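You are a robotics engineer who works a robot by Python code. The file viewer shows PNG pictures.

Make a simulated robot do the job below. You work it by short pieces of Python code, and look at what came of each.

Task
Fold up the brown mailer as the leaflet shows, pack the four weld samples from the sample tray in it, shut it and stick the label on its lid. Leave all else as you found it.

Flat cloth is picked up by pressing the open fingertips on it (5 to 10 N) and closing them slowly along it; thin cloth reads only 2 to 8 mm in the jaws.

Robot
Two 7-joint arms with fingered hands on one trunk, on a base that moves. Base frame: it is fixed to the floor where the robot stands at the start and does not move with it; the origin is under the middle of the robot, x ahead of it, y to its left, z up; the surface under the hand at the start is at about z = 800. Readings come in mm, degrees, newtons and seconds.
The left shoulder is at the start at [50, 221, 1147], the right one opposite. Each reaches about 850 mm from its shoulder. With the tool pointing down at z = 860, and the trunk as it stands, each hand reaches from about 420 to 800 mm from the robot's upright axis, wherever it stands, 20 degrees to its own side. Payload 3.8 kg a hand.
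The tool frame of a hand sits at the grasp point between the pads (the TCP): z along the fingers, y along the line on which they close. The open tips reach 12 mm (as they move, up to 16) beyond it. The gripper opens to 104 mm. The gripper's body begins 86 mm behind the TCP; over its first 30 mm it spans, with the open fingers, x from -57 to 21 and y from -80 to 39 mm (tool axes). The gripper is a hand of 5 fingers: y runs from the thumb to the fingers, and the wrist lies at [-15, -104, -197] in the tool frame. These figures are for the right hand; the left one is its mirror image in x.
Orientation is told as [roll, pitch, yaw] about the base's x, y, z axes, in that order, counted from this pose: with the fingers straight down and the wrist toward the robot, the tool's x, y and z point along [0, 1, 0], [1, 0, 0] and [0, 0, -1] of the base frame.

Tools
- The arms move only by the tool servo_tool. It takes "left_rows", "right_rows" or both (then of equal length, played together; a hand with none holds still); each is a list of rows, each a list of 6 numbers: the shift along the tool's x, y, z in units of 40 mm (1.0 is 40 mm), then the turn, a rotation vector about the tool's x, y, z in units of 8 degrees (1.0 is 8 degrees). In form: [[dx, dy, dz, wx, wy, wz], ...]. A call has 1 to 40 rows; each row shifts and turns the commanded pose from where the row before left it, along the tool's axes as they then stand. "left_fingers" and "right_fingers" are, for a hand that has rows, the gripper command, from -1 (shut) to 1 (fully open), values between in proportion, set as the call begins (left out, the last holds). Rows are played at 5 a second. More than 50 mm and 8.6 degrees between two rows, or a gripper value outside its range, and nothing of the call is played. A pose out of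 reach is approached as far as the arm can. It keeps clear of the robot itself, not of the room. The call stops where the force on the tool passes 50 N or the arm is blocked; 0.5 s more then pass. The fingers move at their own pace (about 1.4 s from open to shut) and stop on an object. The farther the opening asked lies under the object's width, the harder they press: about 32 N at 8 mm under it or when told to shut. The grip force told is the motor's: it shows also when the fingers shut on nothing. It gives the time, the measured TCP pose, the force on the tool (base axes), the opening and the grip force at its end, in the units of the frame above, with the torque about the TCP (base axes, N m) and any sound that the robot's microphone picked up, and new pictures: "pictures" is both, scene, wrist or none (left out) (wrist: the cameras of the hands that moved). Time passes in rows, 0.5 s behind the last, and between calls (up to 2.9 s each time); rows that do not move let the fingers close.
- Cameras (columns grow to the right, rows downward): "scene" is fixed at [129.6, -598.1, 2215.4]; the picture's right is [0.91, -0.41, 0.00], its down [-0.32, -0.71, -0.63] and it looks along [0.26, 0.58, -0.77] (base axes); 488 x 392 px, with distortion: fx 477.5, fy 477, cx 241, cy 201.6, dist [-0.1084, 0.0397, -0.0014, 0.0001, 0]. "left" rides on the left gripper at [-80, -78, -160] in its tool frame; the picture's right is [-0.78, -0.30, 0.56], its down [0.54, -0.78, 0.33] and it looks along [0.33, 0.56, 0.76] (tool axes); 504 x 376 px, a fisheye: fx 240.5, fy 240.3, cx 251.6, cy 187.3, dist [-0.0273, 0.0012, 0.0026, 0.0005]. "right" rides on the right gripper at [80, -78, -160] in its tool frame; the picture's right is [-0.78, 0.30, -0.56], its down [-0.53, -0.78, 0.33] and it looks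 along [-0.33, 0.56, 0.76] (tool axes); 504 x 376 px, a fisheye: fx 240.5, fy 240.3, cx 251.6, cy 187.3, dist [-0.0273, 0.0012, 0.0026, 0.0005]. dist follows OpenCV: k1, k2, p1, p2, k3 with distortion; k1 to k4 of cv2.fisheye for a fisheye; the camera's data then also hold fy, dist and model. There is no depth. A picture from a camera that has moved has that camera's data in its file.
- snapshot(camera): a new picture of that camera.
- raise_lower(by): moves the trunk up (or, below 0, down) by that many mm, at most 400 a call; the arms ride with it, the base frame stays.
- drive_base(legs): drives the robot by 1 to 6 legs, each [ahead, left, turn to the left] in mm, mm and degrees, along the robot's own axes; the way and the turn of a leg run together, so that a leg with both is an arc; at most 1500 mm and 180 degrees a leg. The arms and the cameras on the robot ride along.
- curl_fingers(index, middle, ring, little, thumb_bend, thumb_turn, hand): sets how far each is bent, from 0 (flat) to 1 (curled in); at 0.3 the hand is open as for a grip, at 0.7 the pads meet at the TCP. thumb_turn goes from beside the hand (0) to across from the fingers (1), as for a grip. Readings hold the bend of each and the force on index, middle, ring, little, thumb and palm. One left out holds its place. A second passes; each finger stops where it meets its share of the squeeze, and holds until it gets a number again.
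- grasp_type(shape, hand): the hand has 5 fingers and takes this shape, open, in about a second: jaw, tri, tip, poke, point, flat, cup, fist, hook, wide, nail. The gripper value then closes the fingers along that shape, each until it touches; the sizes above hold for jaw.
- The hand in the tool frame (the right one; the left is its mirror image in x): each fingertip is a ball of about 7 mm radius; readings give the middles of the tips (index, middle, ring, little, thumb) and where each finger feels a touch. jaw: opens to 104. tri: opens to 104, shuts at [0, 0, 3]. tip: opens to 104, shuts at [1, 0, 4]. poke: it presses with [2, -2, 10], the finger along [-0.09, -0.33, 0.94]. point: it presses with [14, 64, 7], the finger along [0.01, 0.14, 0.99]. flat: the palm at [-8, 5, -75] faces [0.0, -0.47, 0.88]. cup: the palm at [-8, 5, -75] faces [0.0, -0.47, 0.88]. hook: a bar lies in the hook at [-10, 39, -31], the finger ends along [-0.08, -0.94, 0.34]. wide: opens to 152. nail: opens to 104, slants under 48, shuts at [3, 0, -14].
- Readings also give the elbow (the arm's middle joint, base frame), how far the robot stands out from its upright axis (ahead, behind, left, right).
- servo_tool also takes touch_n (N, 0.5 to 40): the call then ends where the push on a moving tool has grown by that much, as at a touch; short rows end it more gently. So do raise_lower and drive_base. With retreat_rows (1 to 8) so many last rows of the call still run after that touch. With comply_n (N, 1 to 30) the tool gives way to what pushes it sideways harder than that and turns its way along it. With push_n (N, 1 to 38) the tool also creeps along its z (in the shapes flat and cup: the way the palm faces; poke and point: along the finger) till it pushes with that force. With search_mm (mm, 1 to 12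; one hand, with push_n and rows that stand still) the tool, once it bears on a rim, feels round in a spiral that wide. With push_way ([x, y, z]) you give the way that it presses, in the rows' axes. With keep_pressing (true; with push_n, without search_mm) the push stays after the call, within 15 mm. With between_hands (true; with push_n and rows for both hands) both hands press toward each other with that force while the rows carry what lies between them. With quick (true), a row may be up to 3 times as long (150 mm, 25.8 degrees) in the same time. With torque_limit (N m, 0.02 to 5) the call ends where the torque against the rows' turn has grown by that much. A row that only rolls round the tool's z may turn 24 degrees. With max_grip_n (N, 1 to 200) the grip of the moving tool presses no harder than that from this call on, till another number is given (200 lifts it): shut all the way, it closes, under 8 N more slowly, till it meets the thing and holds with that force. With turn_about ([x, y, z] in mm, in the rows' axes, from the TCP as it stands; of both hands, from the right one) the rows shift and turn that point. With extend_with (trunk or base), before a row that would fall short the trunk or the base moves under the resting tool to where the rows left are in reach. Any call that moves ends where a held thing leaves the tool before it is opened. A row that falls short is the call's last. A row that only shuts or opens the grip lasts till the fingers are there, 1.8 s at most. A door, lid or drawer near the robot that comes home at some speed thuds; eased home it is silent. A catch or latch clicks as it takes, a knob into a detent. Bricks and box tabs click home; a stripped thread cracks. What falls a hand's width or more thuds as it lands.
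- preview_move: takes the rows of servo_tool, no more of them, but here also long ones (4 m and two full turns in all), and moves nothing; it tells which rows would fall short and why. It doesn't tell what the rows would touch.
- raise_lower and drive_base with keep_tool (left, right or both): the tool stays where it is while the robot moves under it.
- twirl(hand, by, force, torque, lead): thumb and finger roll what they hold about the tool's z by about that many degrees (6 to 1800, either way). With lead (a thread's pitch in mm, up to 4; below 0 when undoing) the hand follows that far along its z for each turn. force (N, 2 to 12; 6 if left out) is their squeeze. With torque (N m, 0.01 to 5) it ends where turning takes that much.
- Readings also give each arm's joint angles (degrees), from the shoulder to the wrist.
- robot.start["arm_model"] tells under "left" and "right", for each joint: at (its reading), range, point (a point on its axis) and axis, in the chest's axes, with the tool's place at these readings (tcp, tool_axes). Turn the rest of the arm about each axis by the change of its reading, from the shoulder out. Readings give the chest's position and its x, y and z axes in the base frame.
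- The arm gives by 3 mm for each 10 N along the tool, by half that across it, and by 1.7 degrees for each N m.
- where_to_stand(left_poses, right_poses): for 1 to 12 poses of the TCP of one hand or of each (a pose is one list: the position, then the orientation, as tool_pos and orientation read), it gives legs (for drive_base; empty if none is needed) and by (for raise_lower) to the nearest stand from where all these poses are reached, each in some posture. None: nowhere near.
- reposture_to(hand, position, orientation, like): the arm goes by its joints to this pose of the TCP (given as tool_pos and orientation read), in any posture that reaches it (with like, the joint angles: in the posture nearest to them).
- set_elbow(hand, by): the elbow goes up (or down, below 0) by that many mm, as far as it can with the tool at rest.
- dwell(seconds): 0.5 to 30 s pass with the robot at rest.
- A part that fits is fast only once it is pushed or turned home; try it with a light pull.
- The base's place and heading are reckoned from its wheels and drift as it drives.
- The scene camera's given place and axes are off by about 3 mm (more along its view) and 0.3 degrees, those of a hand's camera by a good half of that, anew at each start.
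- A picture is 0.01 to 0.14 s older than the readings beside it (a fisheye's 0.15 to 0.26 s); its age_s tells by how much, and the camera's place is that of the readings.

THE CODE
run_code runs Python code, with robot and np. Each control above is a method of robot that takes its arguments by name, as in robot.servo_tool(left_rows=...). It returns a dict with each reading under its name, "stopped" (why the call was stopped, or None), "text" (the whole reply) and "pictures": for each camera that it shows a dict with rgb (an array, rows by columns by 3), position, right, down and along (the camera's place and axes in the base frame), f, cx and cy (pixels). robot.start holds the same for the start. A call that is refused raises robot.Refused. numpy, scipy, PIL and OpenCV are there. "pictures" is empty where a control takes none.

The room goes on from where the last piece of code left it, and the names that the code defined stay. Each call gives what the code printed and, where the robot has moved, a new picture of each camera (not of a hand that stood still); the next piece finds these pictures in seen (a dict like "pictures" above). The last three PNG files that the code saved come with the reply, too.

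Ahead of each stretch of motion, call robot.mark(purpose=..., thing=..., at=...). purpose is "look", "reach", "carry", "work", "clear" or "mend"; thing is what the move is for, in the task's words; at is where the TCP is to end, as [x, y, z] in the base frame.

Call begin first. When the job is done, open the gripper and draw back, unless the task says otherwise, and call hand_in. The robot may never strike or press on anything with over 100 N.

Request:
begin()

```text
The code runs in /workdir/runs/start0.
t: 0.0
left_tool_pos: [392.1, 437.8, 995.7]
left_orientation: [0.0, 0.0, 0.0]
left_ft_force: [-0.4, 0.6, -0.2]
left_wrist_torque: [-0.01, 0.0, 0.0]
left_finger_gap: 103.8
left_gripper_force: 0.0
left_shape: jaw
left_bend: [0.3, 0.3, 0.3, 0.3, 0.3, 0.97]
left_finger forces: [0.0, 0.1, 0.1, 0.1, 0.0, 0.0]
left_fingertips: [[-5.7, 58.2, 2.5], [10.6, 59.1, 3.9], [27.5, 60.1, -0.2], [43.5, 56.6, -19.2], [-0.1, -59.7, 1.5]]
left_joint angles: [-3.8, 51.5, 44.3, 126.2, 64.1, -95.6, 6.4]
left_elbow: [38.7, 462.7, 982.2]
right_tool_pos: [583.1, 36.8, 1003.2]
right_orientation: [-0.1, 0.0, 0.0]
right_ft_force: [0.5, 1.2, 0.2]
right_wrist_torque: [0.0, -0.01, -0.02]
right_finger_gap: 103.7
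right_gripper_force: 0.1
right_shape: jaw
right_bend: [0.3, 0.3, 0.3, 0.3, 0.3, 0.97]
right_finger forces: [0.0, 0.0, 0.0, 0.1, 0.0, 0.0]
right_fingertips: [[5.5, 57.9, 2.8], [-11.3, 58.9, 4.0], [-27.8, 59.3, 0.9], [-43.2, 57.1, -19.0], [0.5, -59.1, 2.2]]
right_joint angles: [91.2, 14.1, -72.8, 85.5, -132.4, 89.9, -115.3]
right_elbow: [340.9, -265.3, 1119.5]
trunk travel left (down, up): [-225.0, 231.0]
robot x, y, heading: [1.9, 0.9, 0.1]
stands out: [660.0, 316.0, 530.0, 335.0]
chest position: [10.9, -0.1, 1152.1]
chest axes: [[0.99, 0.0, -0.1411], [0.0, 1.0, -0.0001], [0.1411, 0.0001, 0.99]]
at 0 s; pictures: scene, right, left
```

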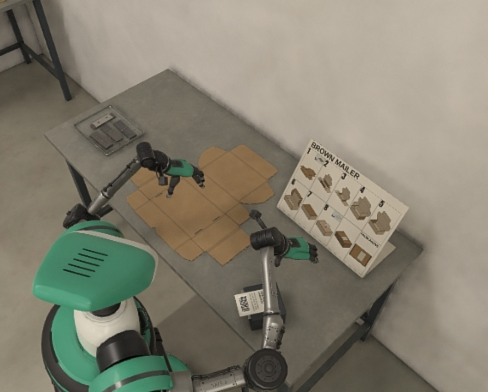

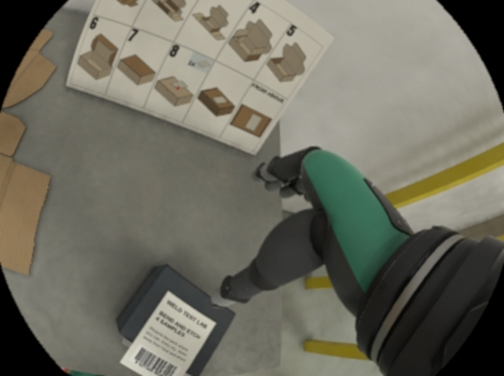

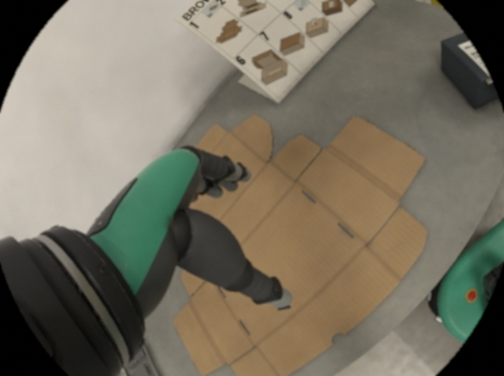

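```python
from PIL import Image
import cv2
print(robot.start.keys())
P=robot.start['pictures']
for k,v in P.items():
    print(k,{a:b for a,b in v.items() if a!='rgb'})
def save(img,name,box=None,s=3):
    im=Image.fromarray(img)
    if box: im=im.crop(box)
    im=im.resize((int(im.width*s),int(im.height*s)),Image.BICUBIC)
    im.save(name)
save(P['scene']['rgb'],'a.png',(30,50,430,350),4)
save(P['right']['rgb'],'b.png',(50,0,350,170),5)
save(P['left']['rgb'],'c.png',(130,0,460,376),4)
print(robot.start['arm_model'])
```

```text
dict_keys(['stopped', 'text', 't', 'left_tool_pos', 'left_orientation', 'left_ft_force', 'left_wrist_torque', 'left_finger_gap', 'left_gripper_force', 'left_shape', 'left_bend', 'left_finger forces', 'left_fingertips', 'left_joint angles', 'left_elbow', 'right_tool_pos', 'right_orientation', 'right_ft_force', 'right_wrist_torque', 'right_finger_gap', 'right_gripper_force', 'right_shape', 'right_bend', 'right_finger forces', 'right_fingertips', 'right_joint angles', 'right_elbow', 'trunk travel left (down, up)', 'robot x, y, heading', 'stands out', 'chest position', 'chest axes', 'pictures', 'arm_model'])
scene {'position': array([ 129.6, -598.1, 2215.4]), 'right': array([ 0.9116, -0.411 ,  0.    ]), 'down': array([-0.3182, -0.7059, -0.6328]), 'along': array([ 0.2601,  0.5769, -0.7743]), 'f': 477.5, 'cx': 241.0, 'cy': 201.6, 'fy': 477.0, 'dist': array([-1.084e-01,  3.970e-02, -1.400e-03,  1.000e-04,  0.000e+00]), 'model': 'radial', 'age_s': 0.024}
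right {'position': array([ 506.2,  118.3, 1162.5]), 'right': array([ 0.2952, -0.7764,  0.5567]), 'down': array([-0.7766, -0.5344, -0.3336]), 'along': array([ 0.5565, -0.3339, -0.7608]), 'f': 240.5, 'cx': 251.6, 'cy': 187.3, 'fy': 240.3, 'dist': array([-0.0273,  0.0012,  0.0026,  0.0005]), 'model': 'fisheye', 'age_s': 0.23}
left {'position': array([ 316.1,  357.5, 1155.6]), 'right': array([-0.2955, -0.7764, -0.5567]), 'down': array([-0.7759,  0.5351, -0.3343]), 'along': array([ 0.5574,  0.3331, -0.7604]), 'f': 240.5, 'cx': 251.6, 'cy': 187.3, 'fy': 240.3, 'dist': array([-0.0273,  0.0012,  0.0026,  0.0005]), 'model': 'fisheye', 'age_s': 0.215}
{'left': {'at': [-3.76, 51.51, 44.34, 126.17, 64.08, -95.6, 6.38], 'range': [[-66.0, 170.0], [-23.0, 147.0], [-147.0, 147.0], [2.0, 144.0], [-164.0, 164.0], [-115.0, 115.0], [-172.0, 172.0]], 'point': [[39.7, 151.9, 0.2], [39.7, 221.0, 0.3], [36.1, 289.5, -54.1], [50.0, 462.4, -166.3], [128.1, 477.1, -91.7], [268.4, 452.4, 80.0], [307.3, 452.3, 41.1]], 'axis': [[0.0, -1.0, -0.0001], [0.9979, 0.0, -0.0654], [0.0407, -0.7828, 0.6209], [0.6609, -0.445, -0.6043], [-0.629, 0.1108, -0.7694], [-0.0793, -0.9938, -0.0783], [-0.7083, 0.0009, 0.7059]], 'slides': [False, False, False, False, False, False, False], 'tcp': [399.6, 437.2, -100.6], 'tool_axes': [[0.0008, 1.0, -0.0004], [0.99, -0.0008, 0.1408], [0.1408, -0.0005, -0.99]]}, 'right': {'at': [91.16, 14.15, -72.78, 85.51, -132.42, 89.91, -115.27], 'range': [[-66.0, 170.0], [-23.0, 147.0], [-147.0, 147.0], [2.0, 144.0], [-164.0, 164.0], [-115.0, 115.0], [-172.0, 172.0]], 'point': [[39.7, -152.2, 0.2], [39.7, -221.2, 0.2], [124.6, -242.6, 1.9], [329.5, -265.2, 14.9], [389.3, -179.7, 46.4], [456.8, 22.0, 113.7], [495.8, 22.0, 74.9]], 'axis': [[0.0, -1.0, -0.0001], [0.0205, 0.0001, -0.9998], [0.9695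, -0.2444, 0.0199], [-0.0919, -0.2871, 0.9535], [0.3025, 0.9042, 0.3015], [-0.6383, 0.427, -0.6405], [0.7084, 0.0001, -0.7059]], 'slides': [False, False, False, False, False, False, False], 'tcp': [588.0, 37.1, -66.9], 'tool_axes': [[0.0001, 1.0, 0.0003], [0.99, -0.0001, 0.1409], [0.1409, 0.0002, -0.99]]}}
at 0 s; pictures: a.png, b.png, c.png
```

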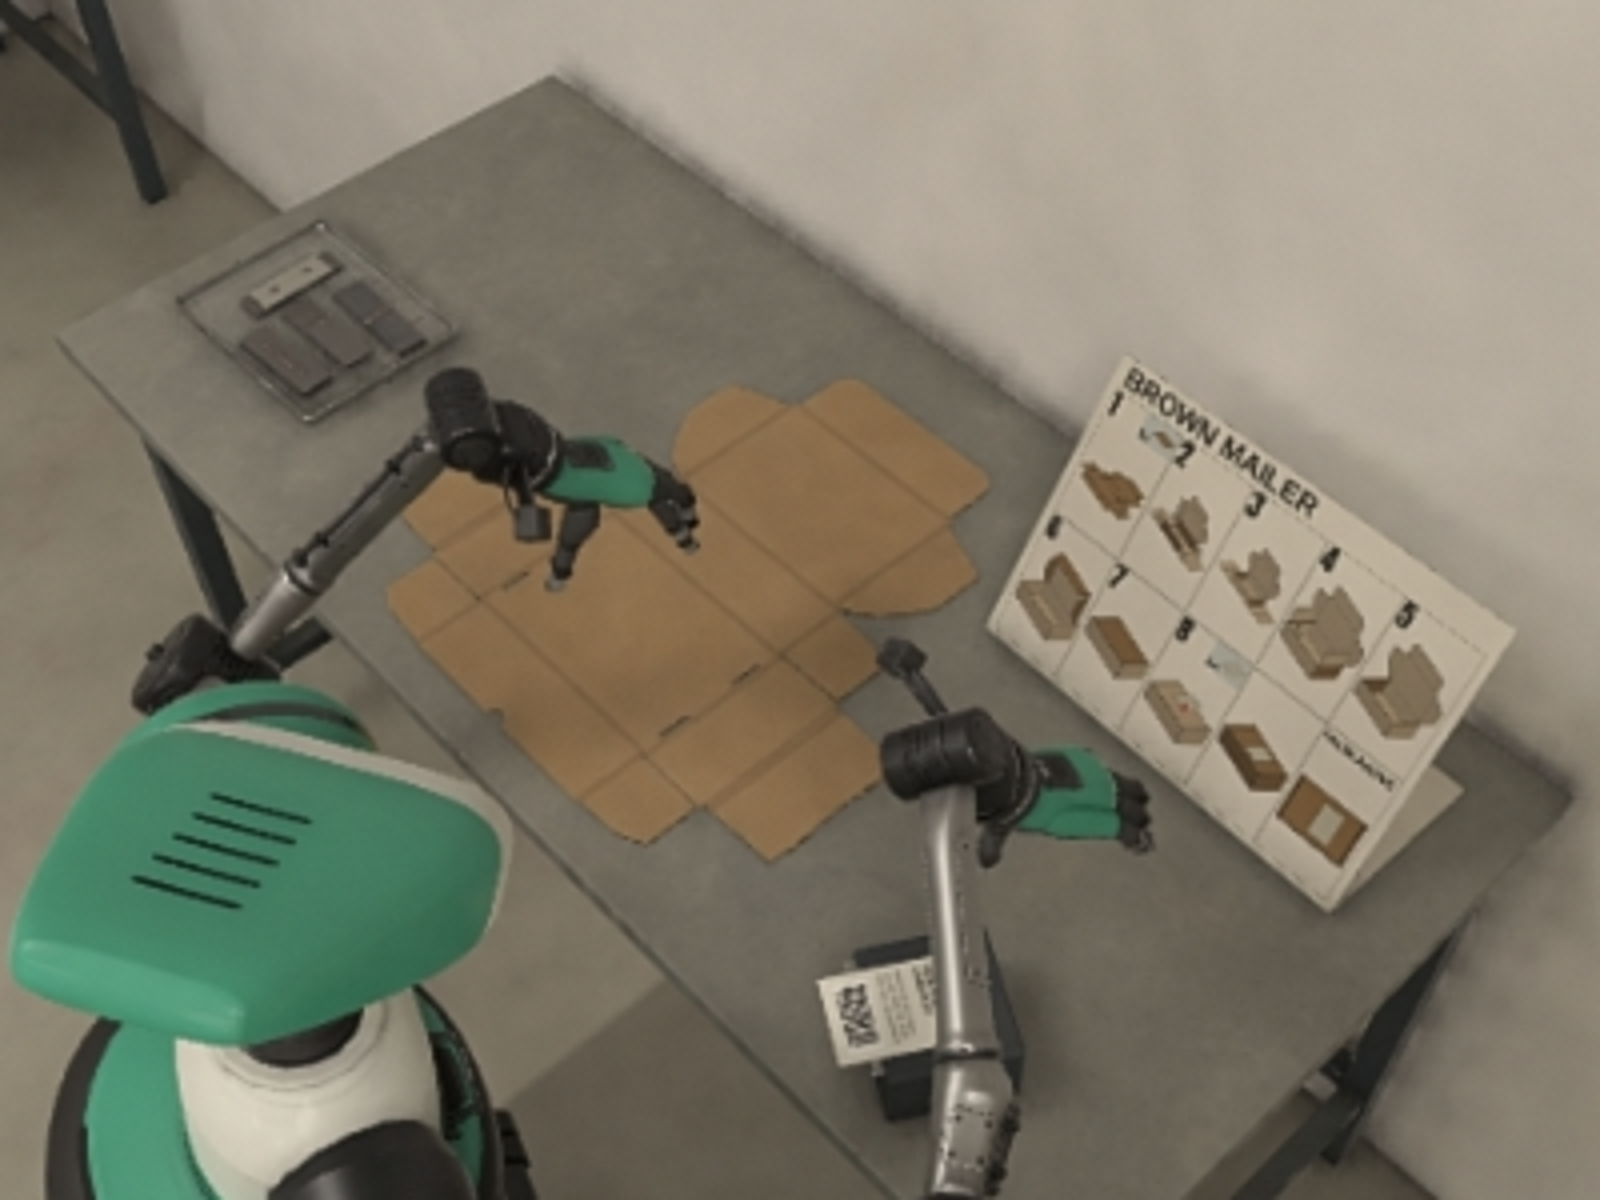

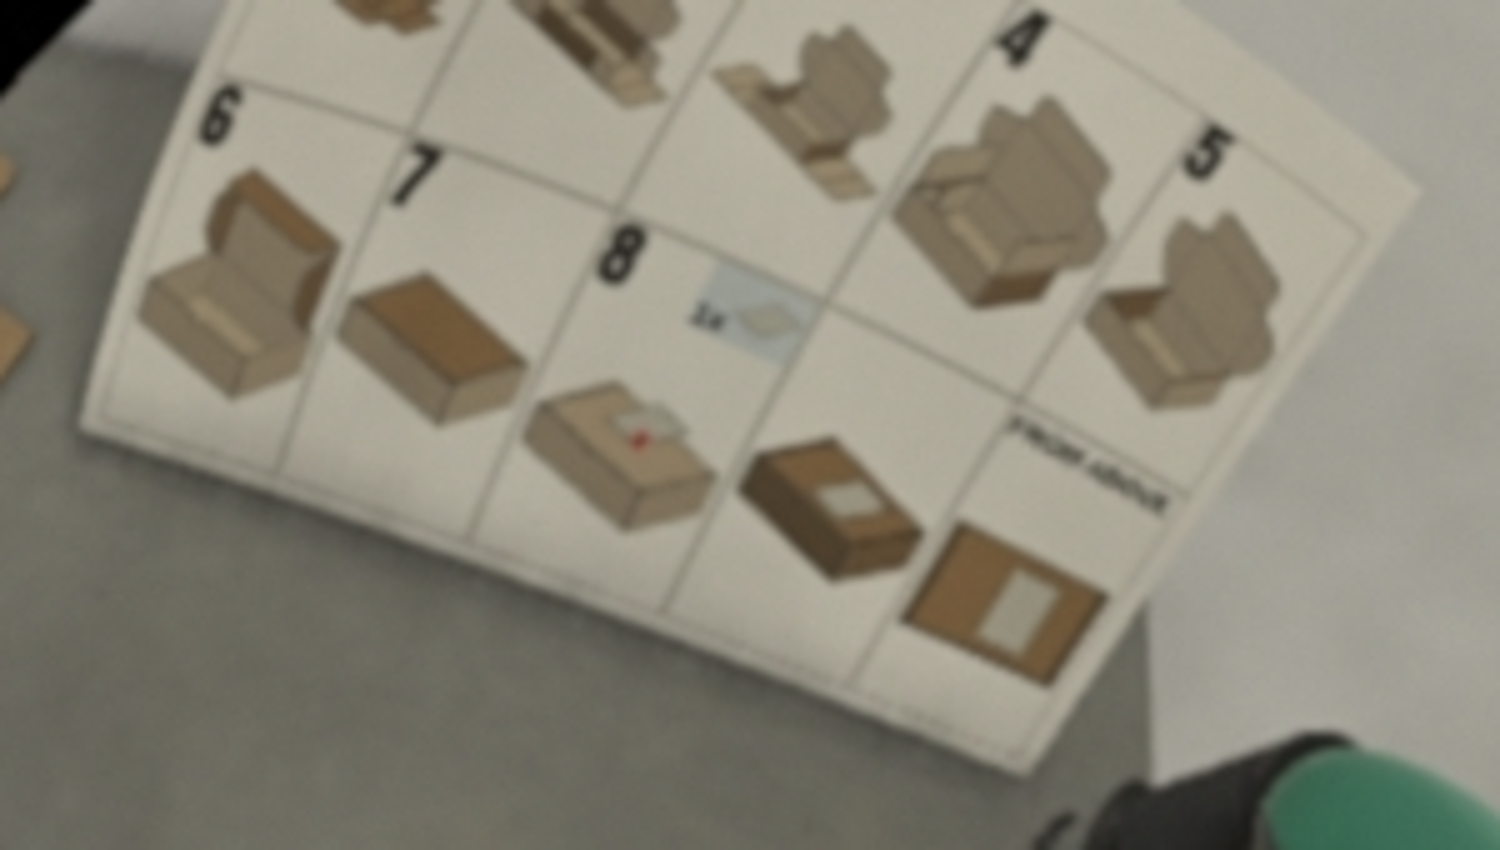

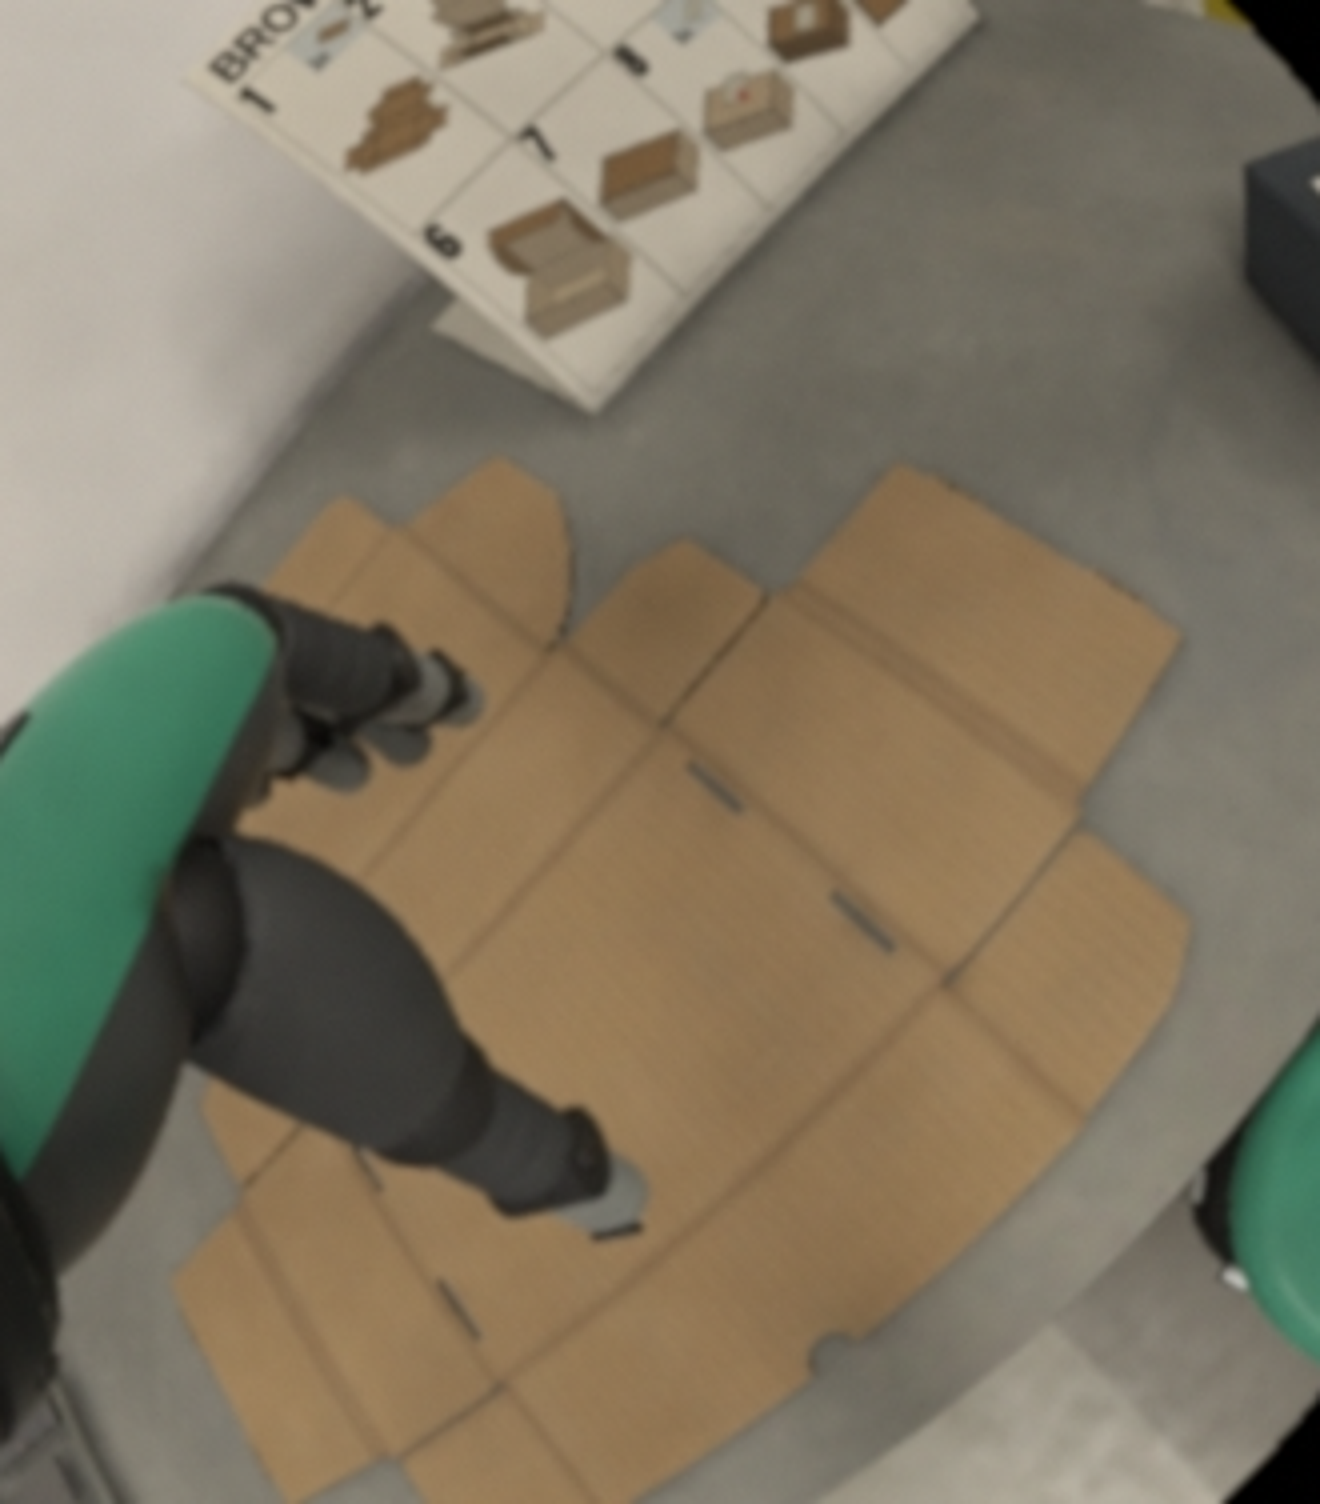

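```python
from scipy.spatial.transform import Rotation as Rot
from PIL import ImageDraw
def proj(c,X):
    X=np.asarray(X,float); sh=X.shape[:-1]; d=X.reshape(-1,3)-c['position']
    x=d@c['right'];y=d@c['down'];z=d@c['along']
    k=c['dist']
    if c['model']=='fisheye':
        r=np.hypot(x,y)+1e-9; th=np.arctan2(r,z)
        td=th*(1+k[0]*th**2+k[1]*th**4+k[2]*th**6+k[3]*th**8)
        u=td*x/r; v=td*y/r
    else:
        a=x/z;b=y/z;r2=a*a+b*b
        f=1+k[0]*r2+k[1]*r2**2+k[4]*r2**3
        u=a*f+2*k[2]*a*b+k[3]*(r2+2*a*a); v=b*f+k[2]*(r2+2*b*b)+2*k[3]*a*b
    return np.stack([c['cx']+c['f']*u,c['cy']+c['fy']*v],-1).reshape(sh+(2,))
def ray(c,uv):
    K=np.array([[c['f'],0,c['cx']],[0,c['fy'],c['cy']],[0,0,1]])
    p=np.array(uv,float).reshape(1,1,2)
    if c['model']=='fisheye':
        u=(uv[0]-c['cx'])/c['f'];v=(uv[1]-c['cy'])/c['fy'];td=np.hypot(u,v)+1e-12;k=c['dist'];th=td
        for i in range(30): th=td/(1+k[0]*th**2+k[1]*th**4+k[2]*th**6+k[3]*th**8)
        d=np.sin(th)*(u/td*c['right']+v/td*c['down'])+np.cos(th)*c['along']
    else:
        a,b=cv2.undistortPoints(p,K,np.array(c['dist'])).ravel()
        d=a*c['right']+b*c['down']+c['along']
    return d/np.linalg.norm(d)
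def onz(c,uv,z=800):
    d=ray(c,uv); return c['position']+d*(z-c['position'][2])/d[2]
def tri(obs):
    A=np.zeros((3,3));b=np.zeros(3)
    for c,uv in obs:
        d=ray(c,uv);M=np.eye(3)-np.outer(d,d);A+=M;b+=M@c['position']
    X=np.linalg.solve(A,b)
    return X,[np.round(proj(c,X)-uv,1) for c,uv in obs]
def avg(cam,n=8):
    L=[robot.snapshot(camera=cam)['pictures'][cam] for i in range(n)]
    c=dict(L[-1]); c['rgb']=np.mean([l['rgb'] for l in L],0).round().astype(np.uint8); return c
def top(c,name,xr,yr,z=801,s=2,grid=50,gain=1.0):
    xs=np.arange(xr[1],xr[0],-1/s); ys=np.arange(yr[1],yr[0],-1/s)
    X,Y=np.meshgrid(xs,ys,indexing='ij')
    uv=proj(c,np.stack([X,Y,0*X+z],-1)).astype(np.float32)
    im=cv2.remap(c['rgb'],uv[...,0],uv[...,1],cv2.INTER_CUBIC)
    im=np.clip(im.astype(float)*gain,0,255).astype(np.uint8)
    I=Image.fromarray(im);D=ImageDraw.Draw(I)
    if grid:
        for x in range(int(np.ceil(xr[0]/grid)*grid),int(xr[1]),grid):
            D.text((2,(xr[1]-x)*s-5),str(x),fill=(255,255,0))
            for y in range(int(np.ceil(yr[0]/grid)*grid),int(yr[1]),grid):
                u=(yr[1]-y)*s;v=(xr[1]-x)*s
                D.line([u-3,v,u+3,v],fill=(0,255,255));D.line([u,v-3,u,v+3],fill=(0,255,255))
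        for y in range(int(np.ceil(yr[0]/grid)*grid),int(yr[1]),grid):
            D.text(((yr[1]-y)*s-8,2),str(y),fill=(255,255,0))
    if name: I.save(name)
    return I
S0=avg('scene');L0=avg('left');R0=avg('right')
top(S0,'a.png',(200,950),(-250,1250),s=1.2,gain=1.3)
top(L0,'b.png',(250,850),(100,850),s=2,gain=1.3)
top(S0,'c.png',(250,850),(100,850),s=2,gain=1.3)
```

```text
at 0 s; pictures: a.png, b.png, c.png
```

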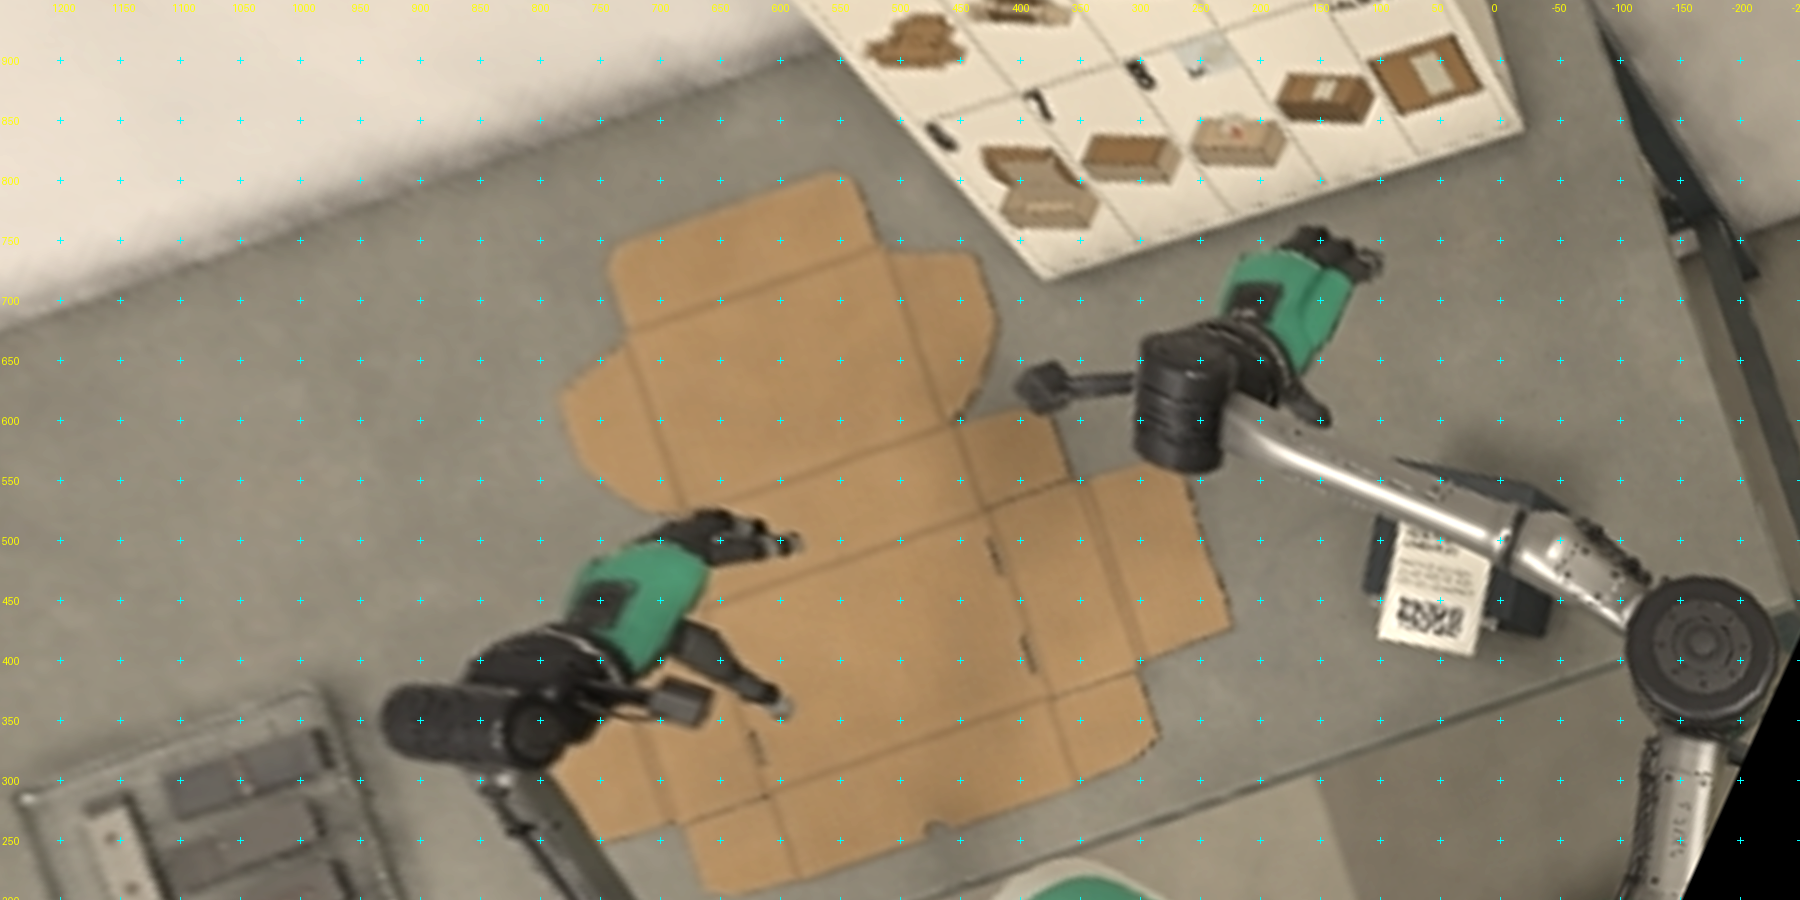

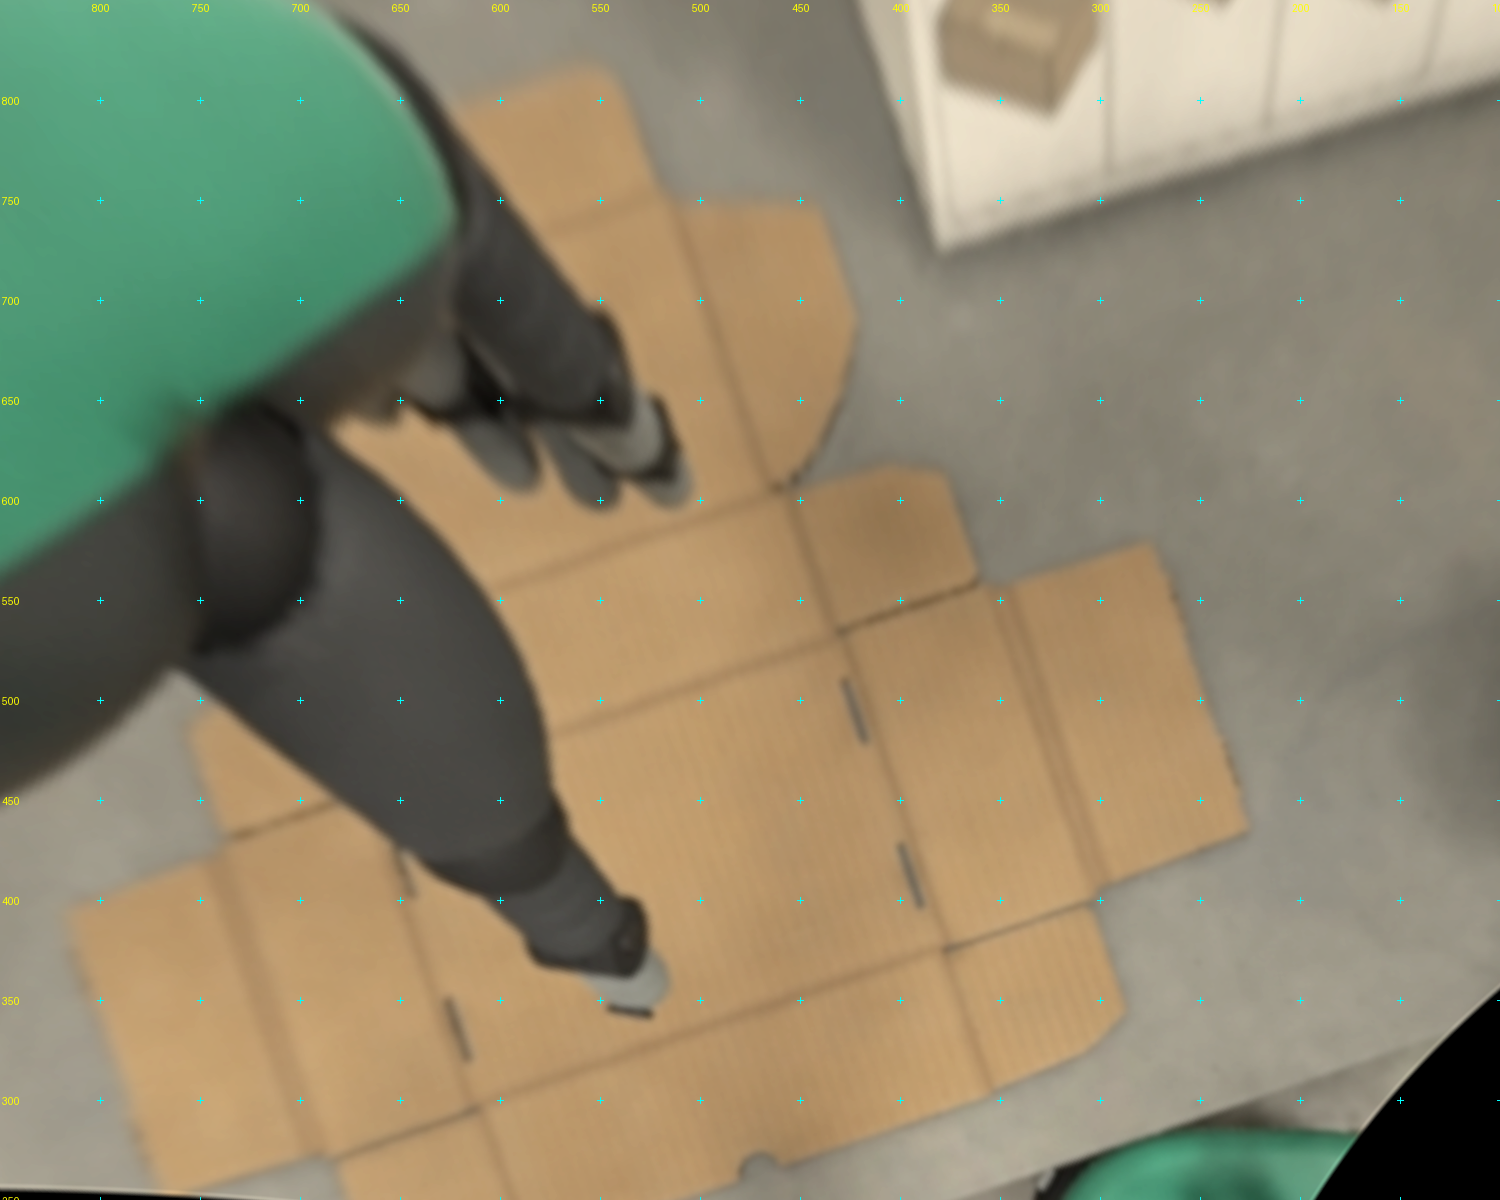

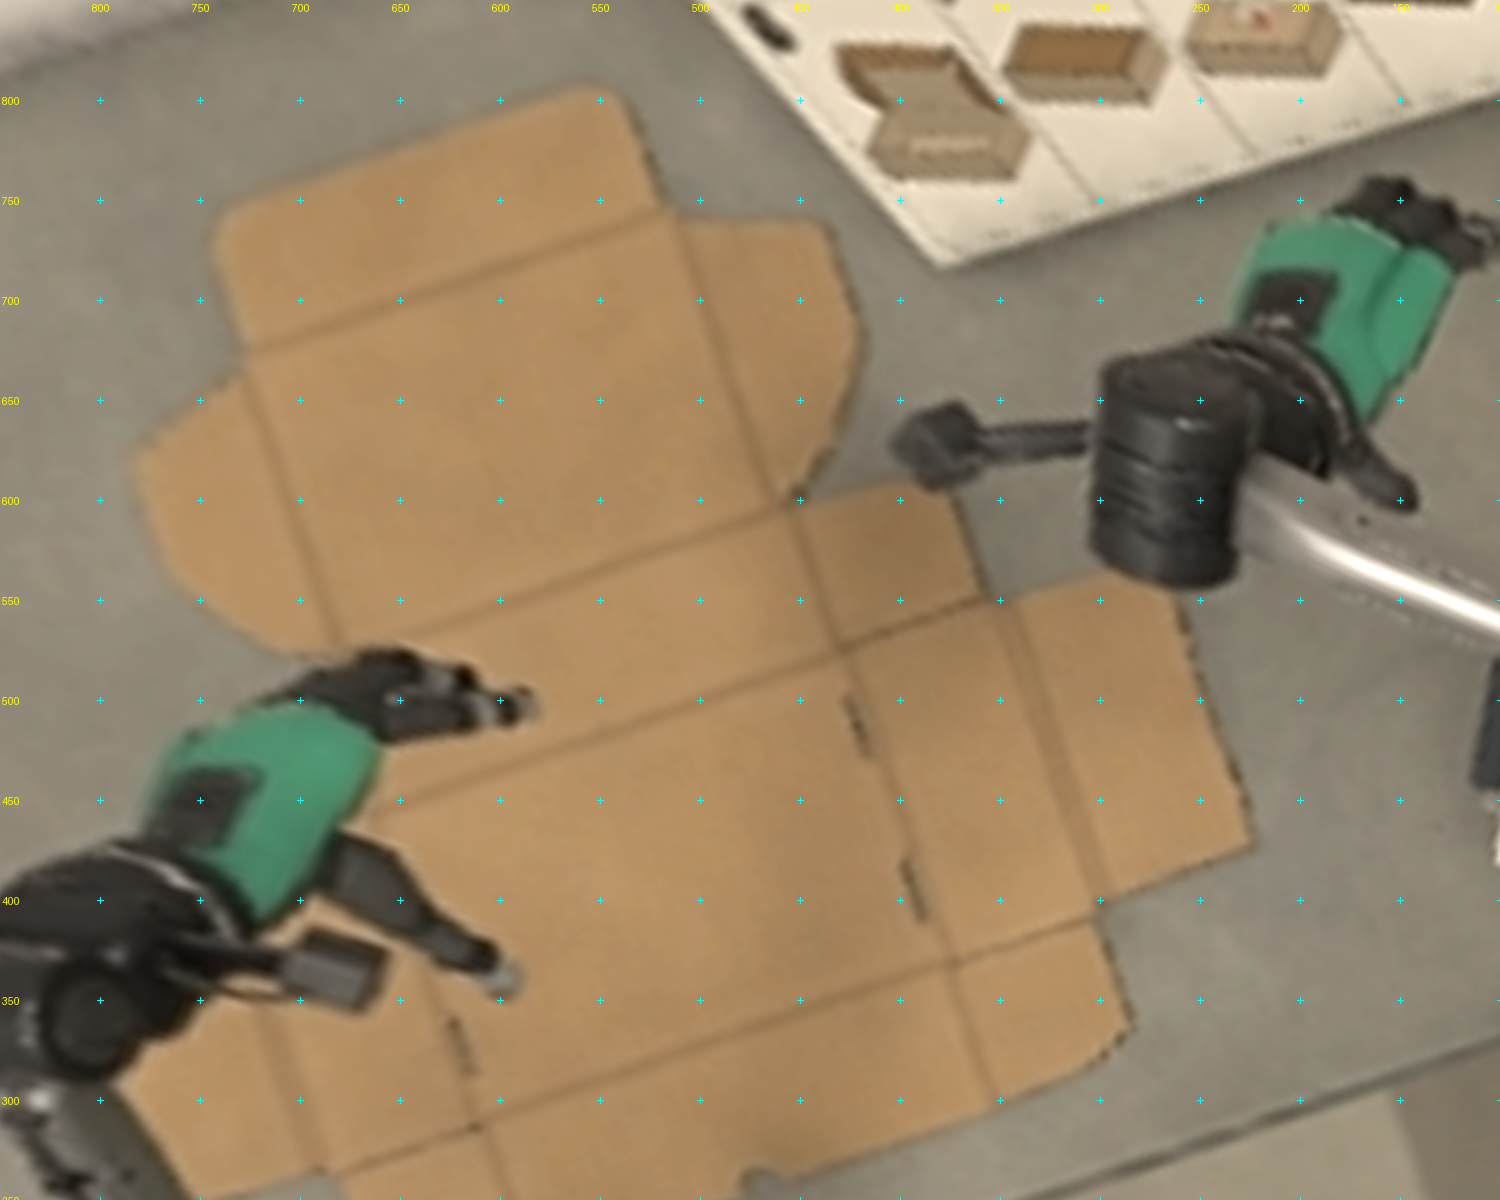

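```python
def plane_view(c,o,ex,ey,w,h,name,s=3,gain=1.0):
    a,b=np.meshgrid(np.arange(0,w,1/s),np.arange(0,h,1/s))
    X=o+a[...,None]*ex+b[...,None]*ey
    uv=proj(c,X).astype(np.float32)
    im=cv2.remap(c['rgb'],uv[...,0],uv[...,1],cv2.INTER_CUBIC)
    im=np.clip(im.astype(float)*gain,0,255).astype(np.uint8)
    if name: Image.fromarray(im).save(name)
    return im
# leaflet corners
sc=lambda u,v:(30+u/4-0.375,50+v/4-0.375)
rc=lambda u,v:(50+u/5-0.4,v/5-0.4)
lc=lambda u,v:(130+u/4-0.375,v/4-0.375)
BL,e=tri([(S0,sc(987,625)),(R0,rc(80,430)),(L0,lc(597,412))]);print(BL,e)
BR,e=tri([(S0,sc(1331,912)),(R0,rc(1028,775)),(L0,lc(980,15))]);print(BR,e)
TR,e=tri([(S0,sc(1517,630)),(R0,rc(1420,190))]);print(TR,e)
TL,e=tri([(S0,sc(1126,355)),(L0,lc(185,75))]);print(TL,e)
ex=(BR-BL);w=np.linalg.norm(ex);ex/=w;ey=BR-TR;h=np.linalg.norm(ey);ey/=h
print(w,h)
plane_view(S0,BL-ey*h,ex,ey,w,h,'a.png',4,1.2)
plane_view(R0,BL-ey*h,ex,ey,w,h,'b.png',4,1.3)
plane_view(L0,BL-ey*h,ex,ey,w,h,'c.png',4,1.2);
```

```text
[718.32673919 377.54449711 805.4748899 ] [array([ 0.4, -0. ]), array([-0.9, -0.2]), array([0.5, 0. ])]
[844.46020672 -20.6255234  804.51145018] [array([ 0.2, -0.6]), array([0.4, 0.2]), array([0.5, 0.4])]
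[ 987.11809438   24.62562472 1061.18453194] [array([-0. ,  0.1]), array([-0. , -0.2])]
[ 858.55409597  420.867522   1064.33056304] [array([-0.1, -0.3]), array([ 0.4, -0.1])]
417.6720544637963 297.1195217675302
at 0 s; pictures: a.png, b.png, c.png
```

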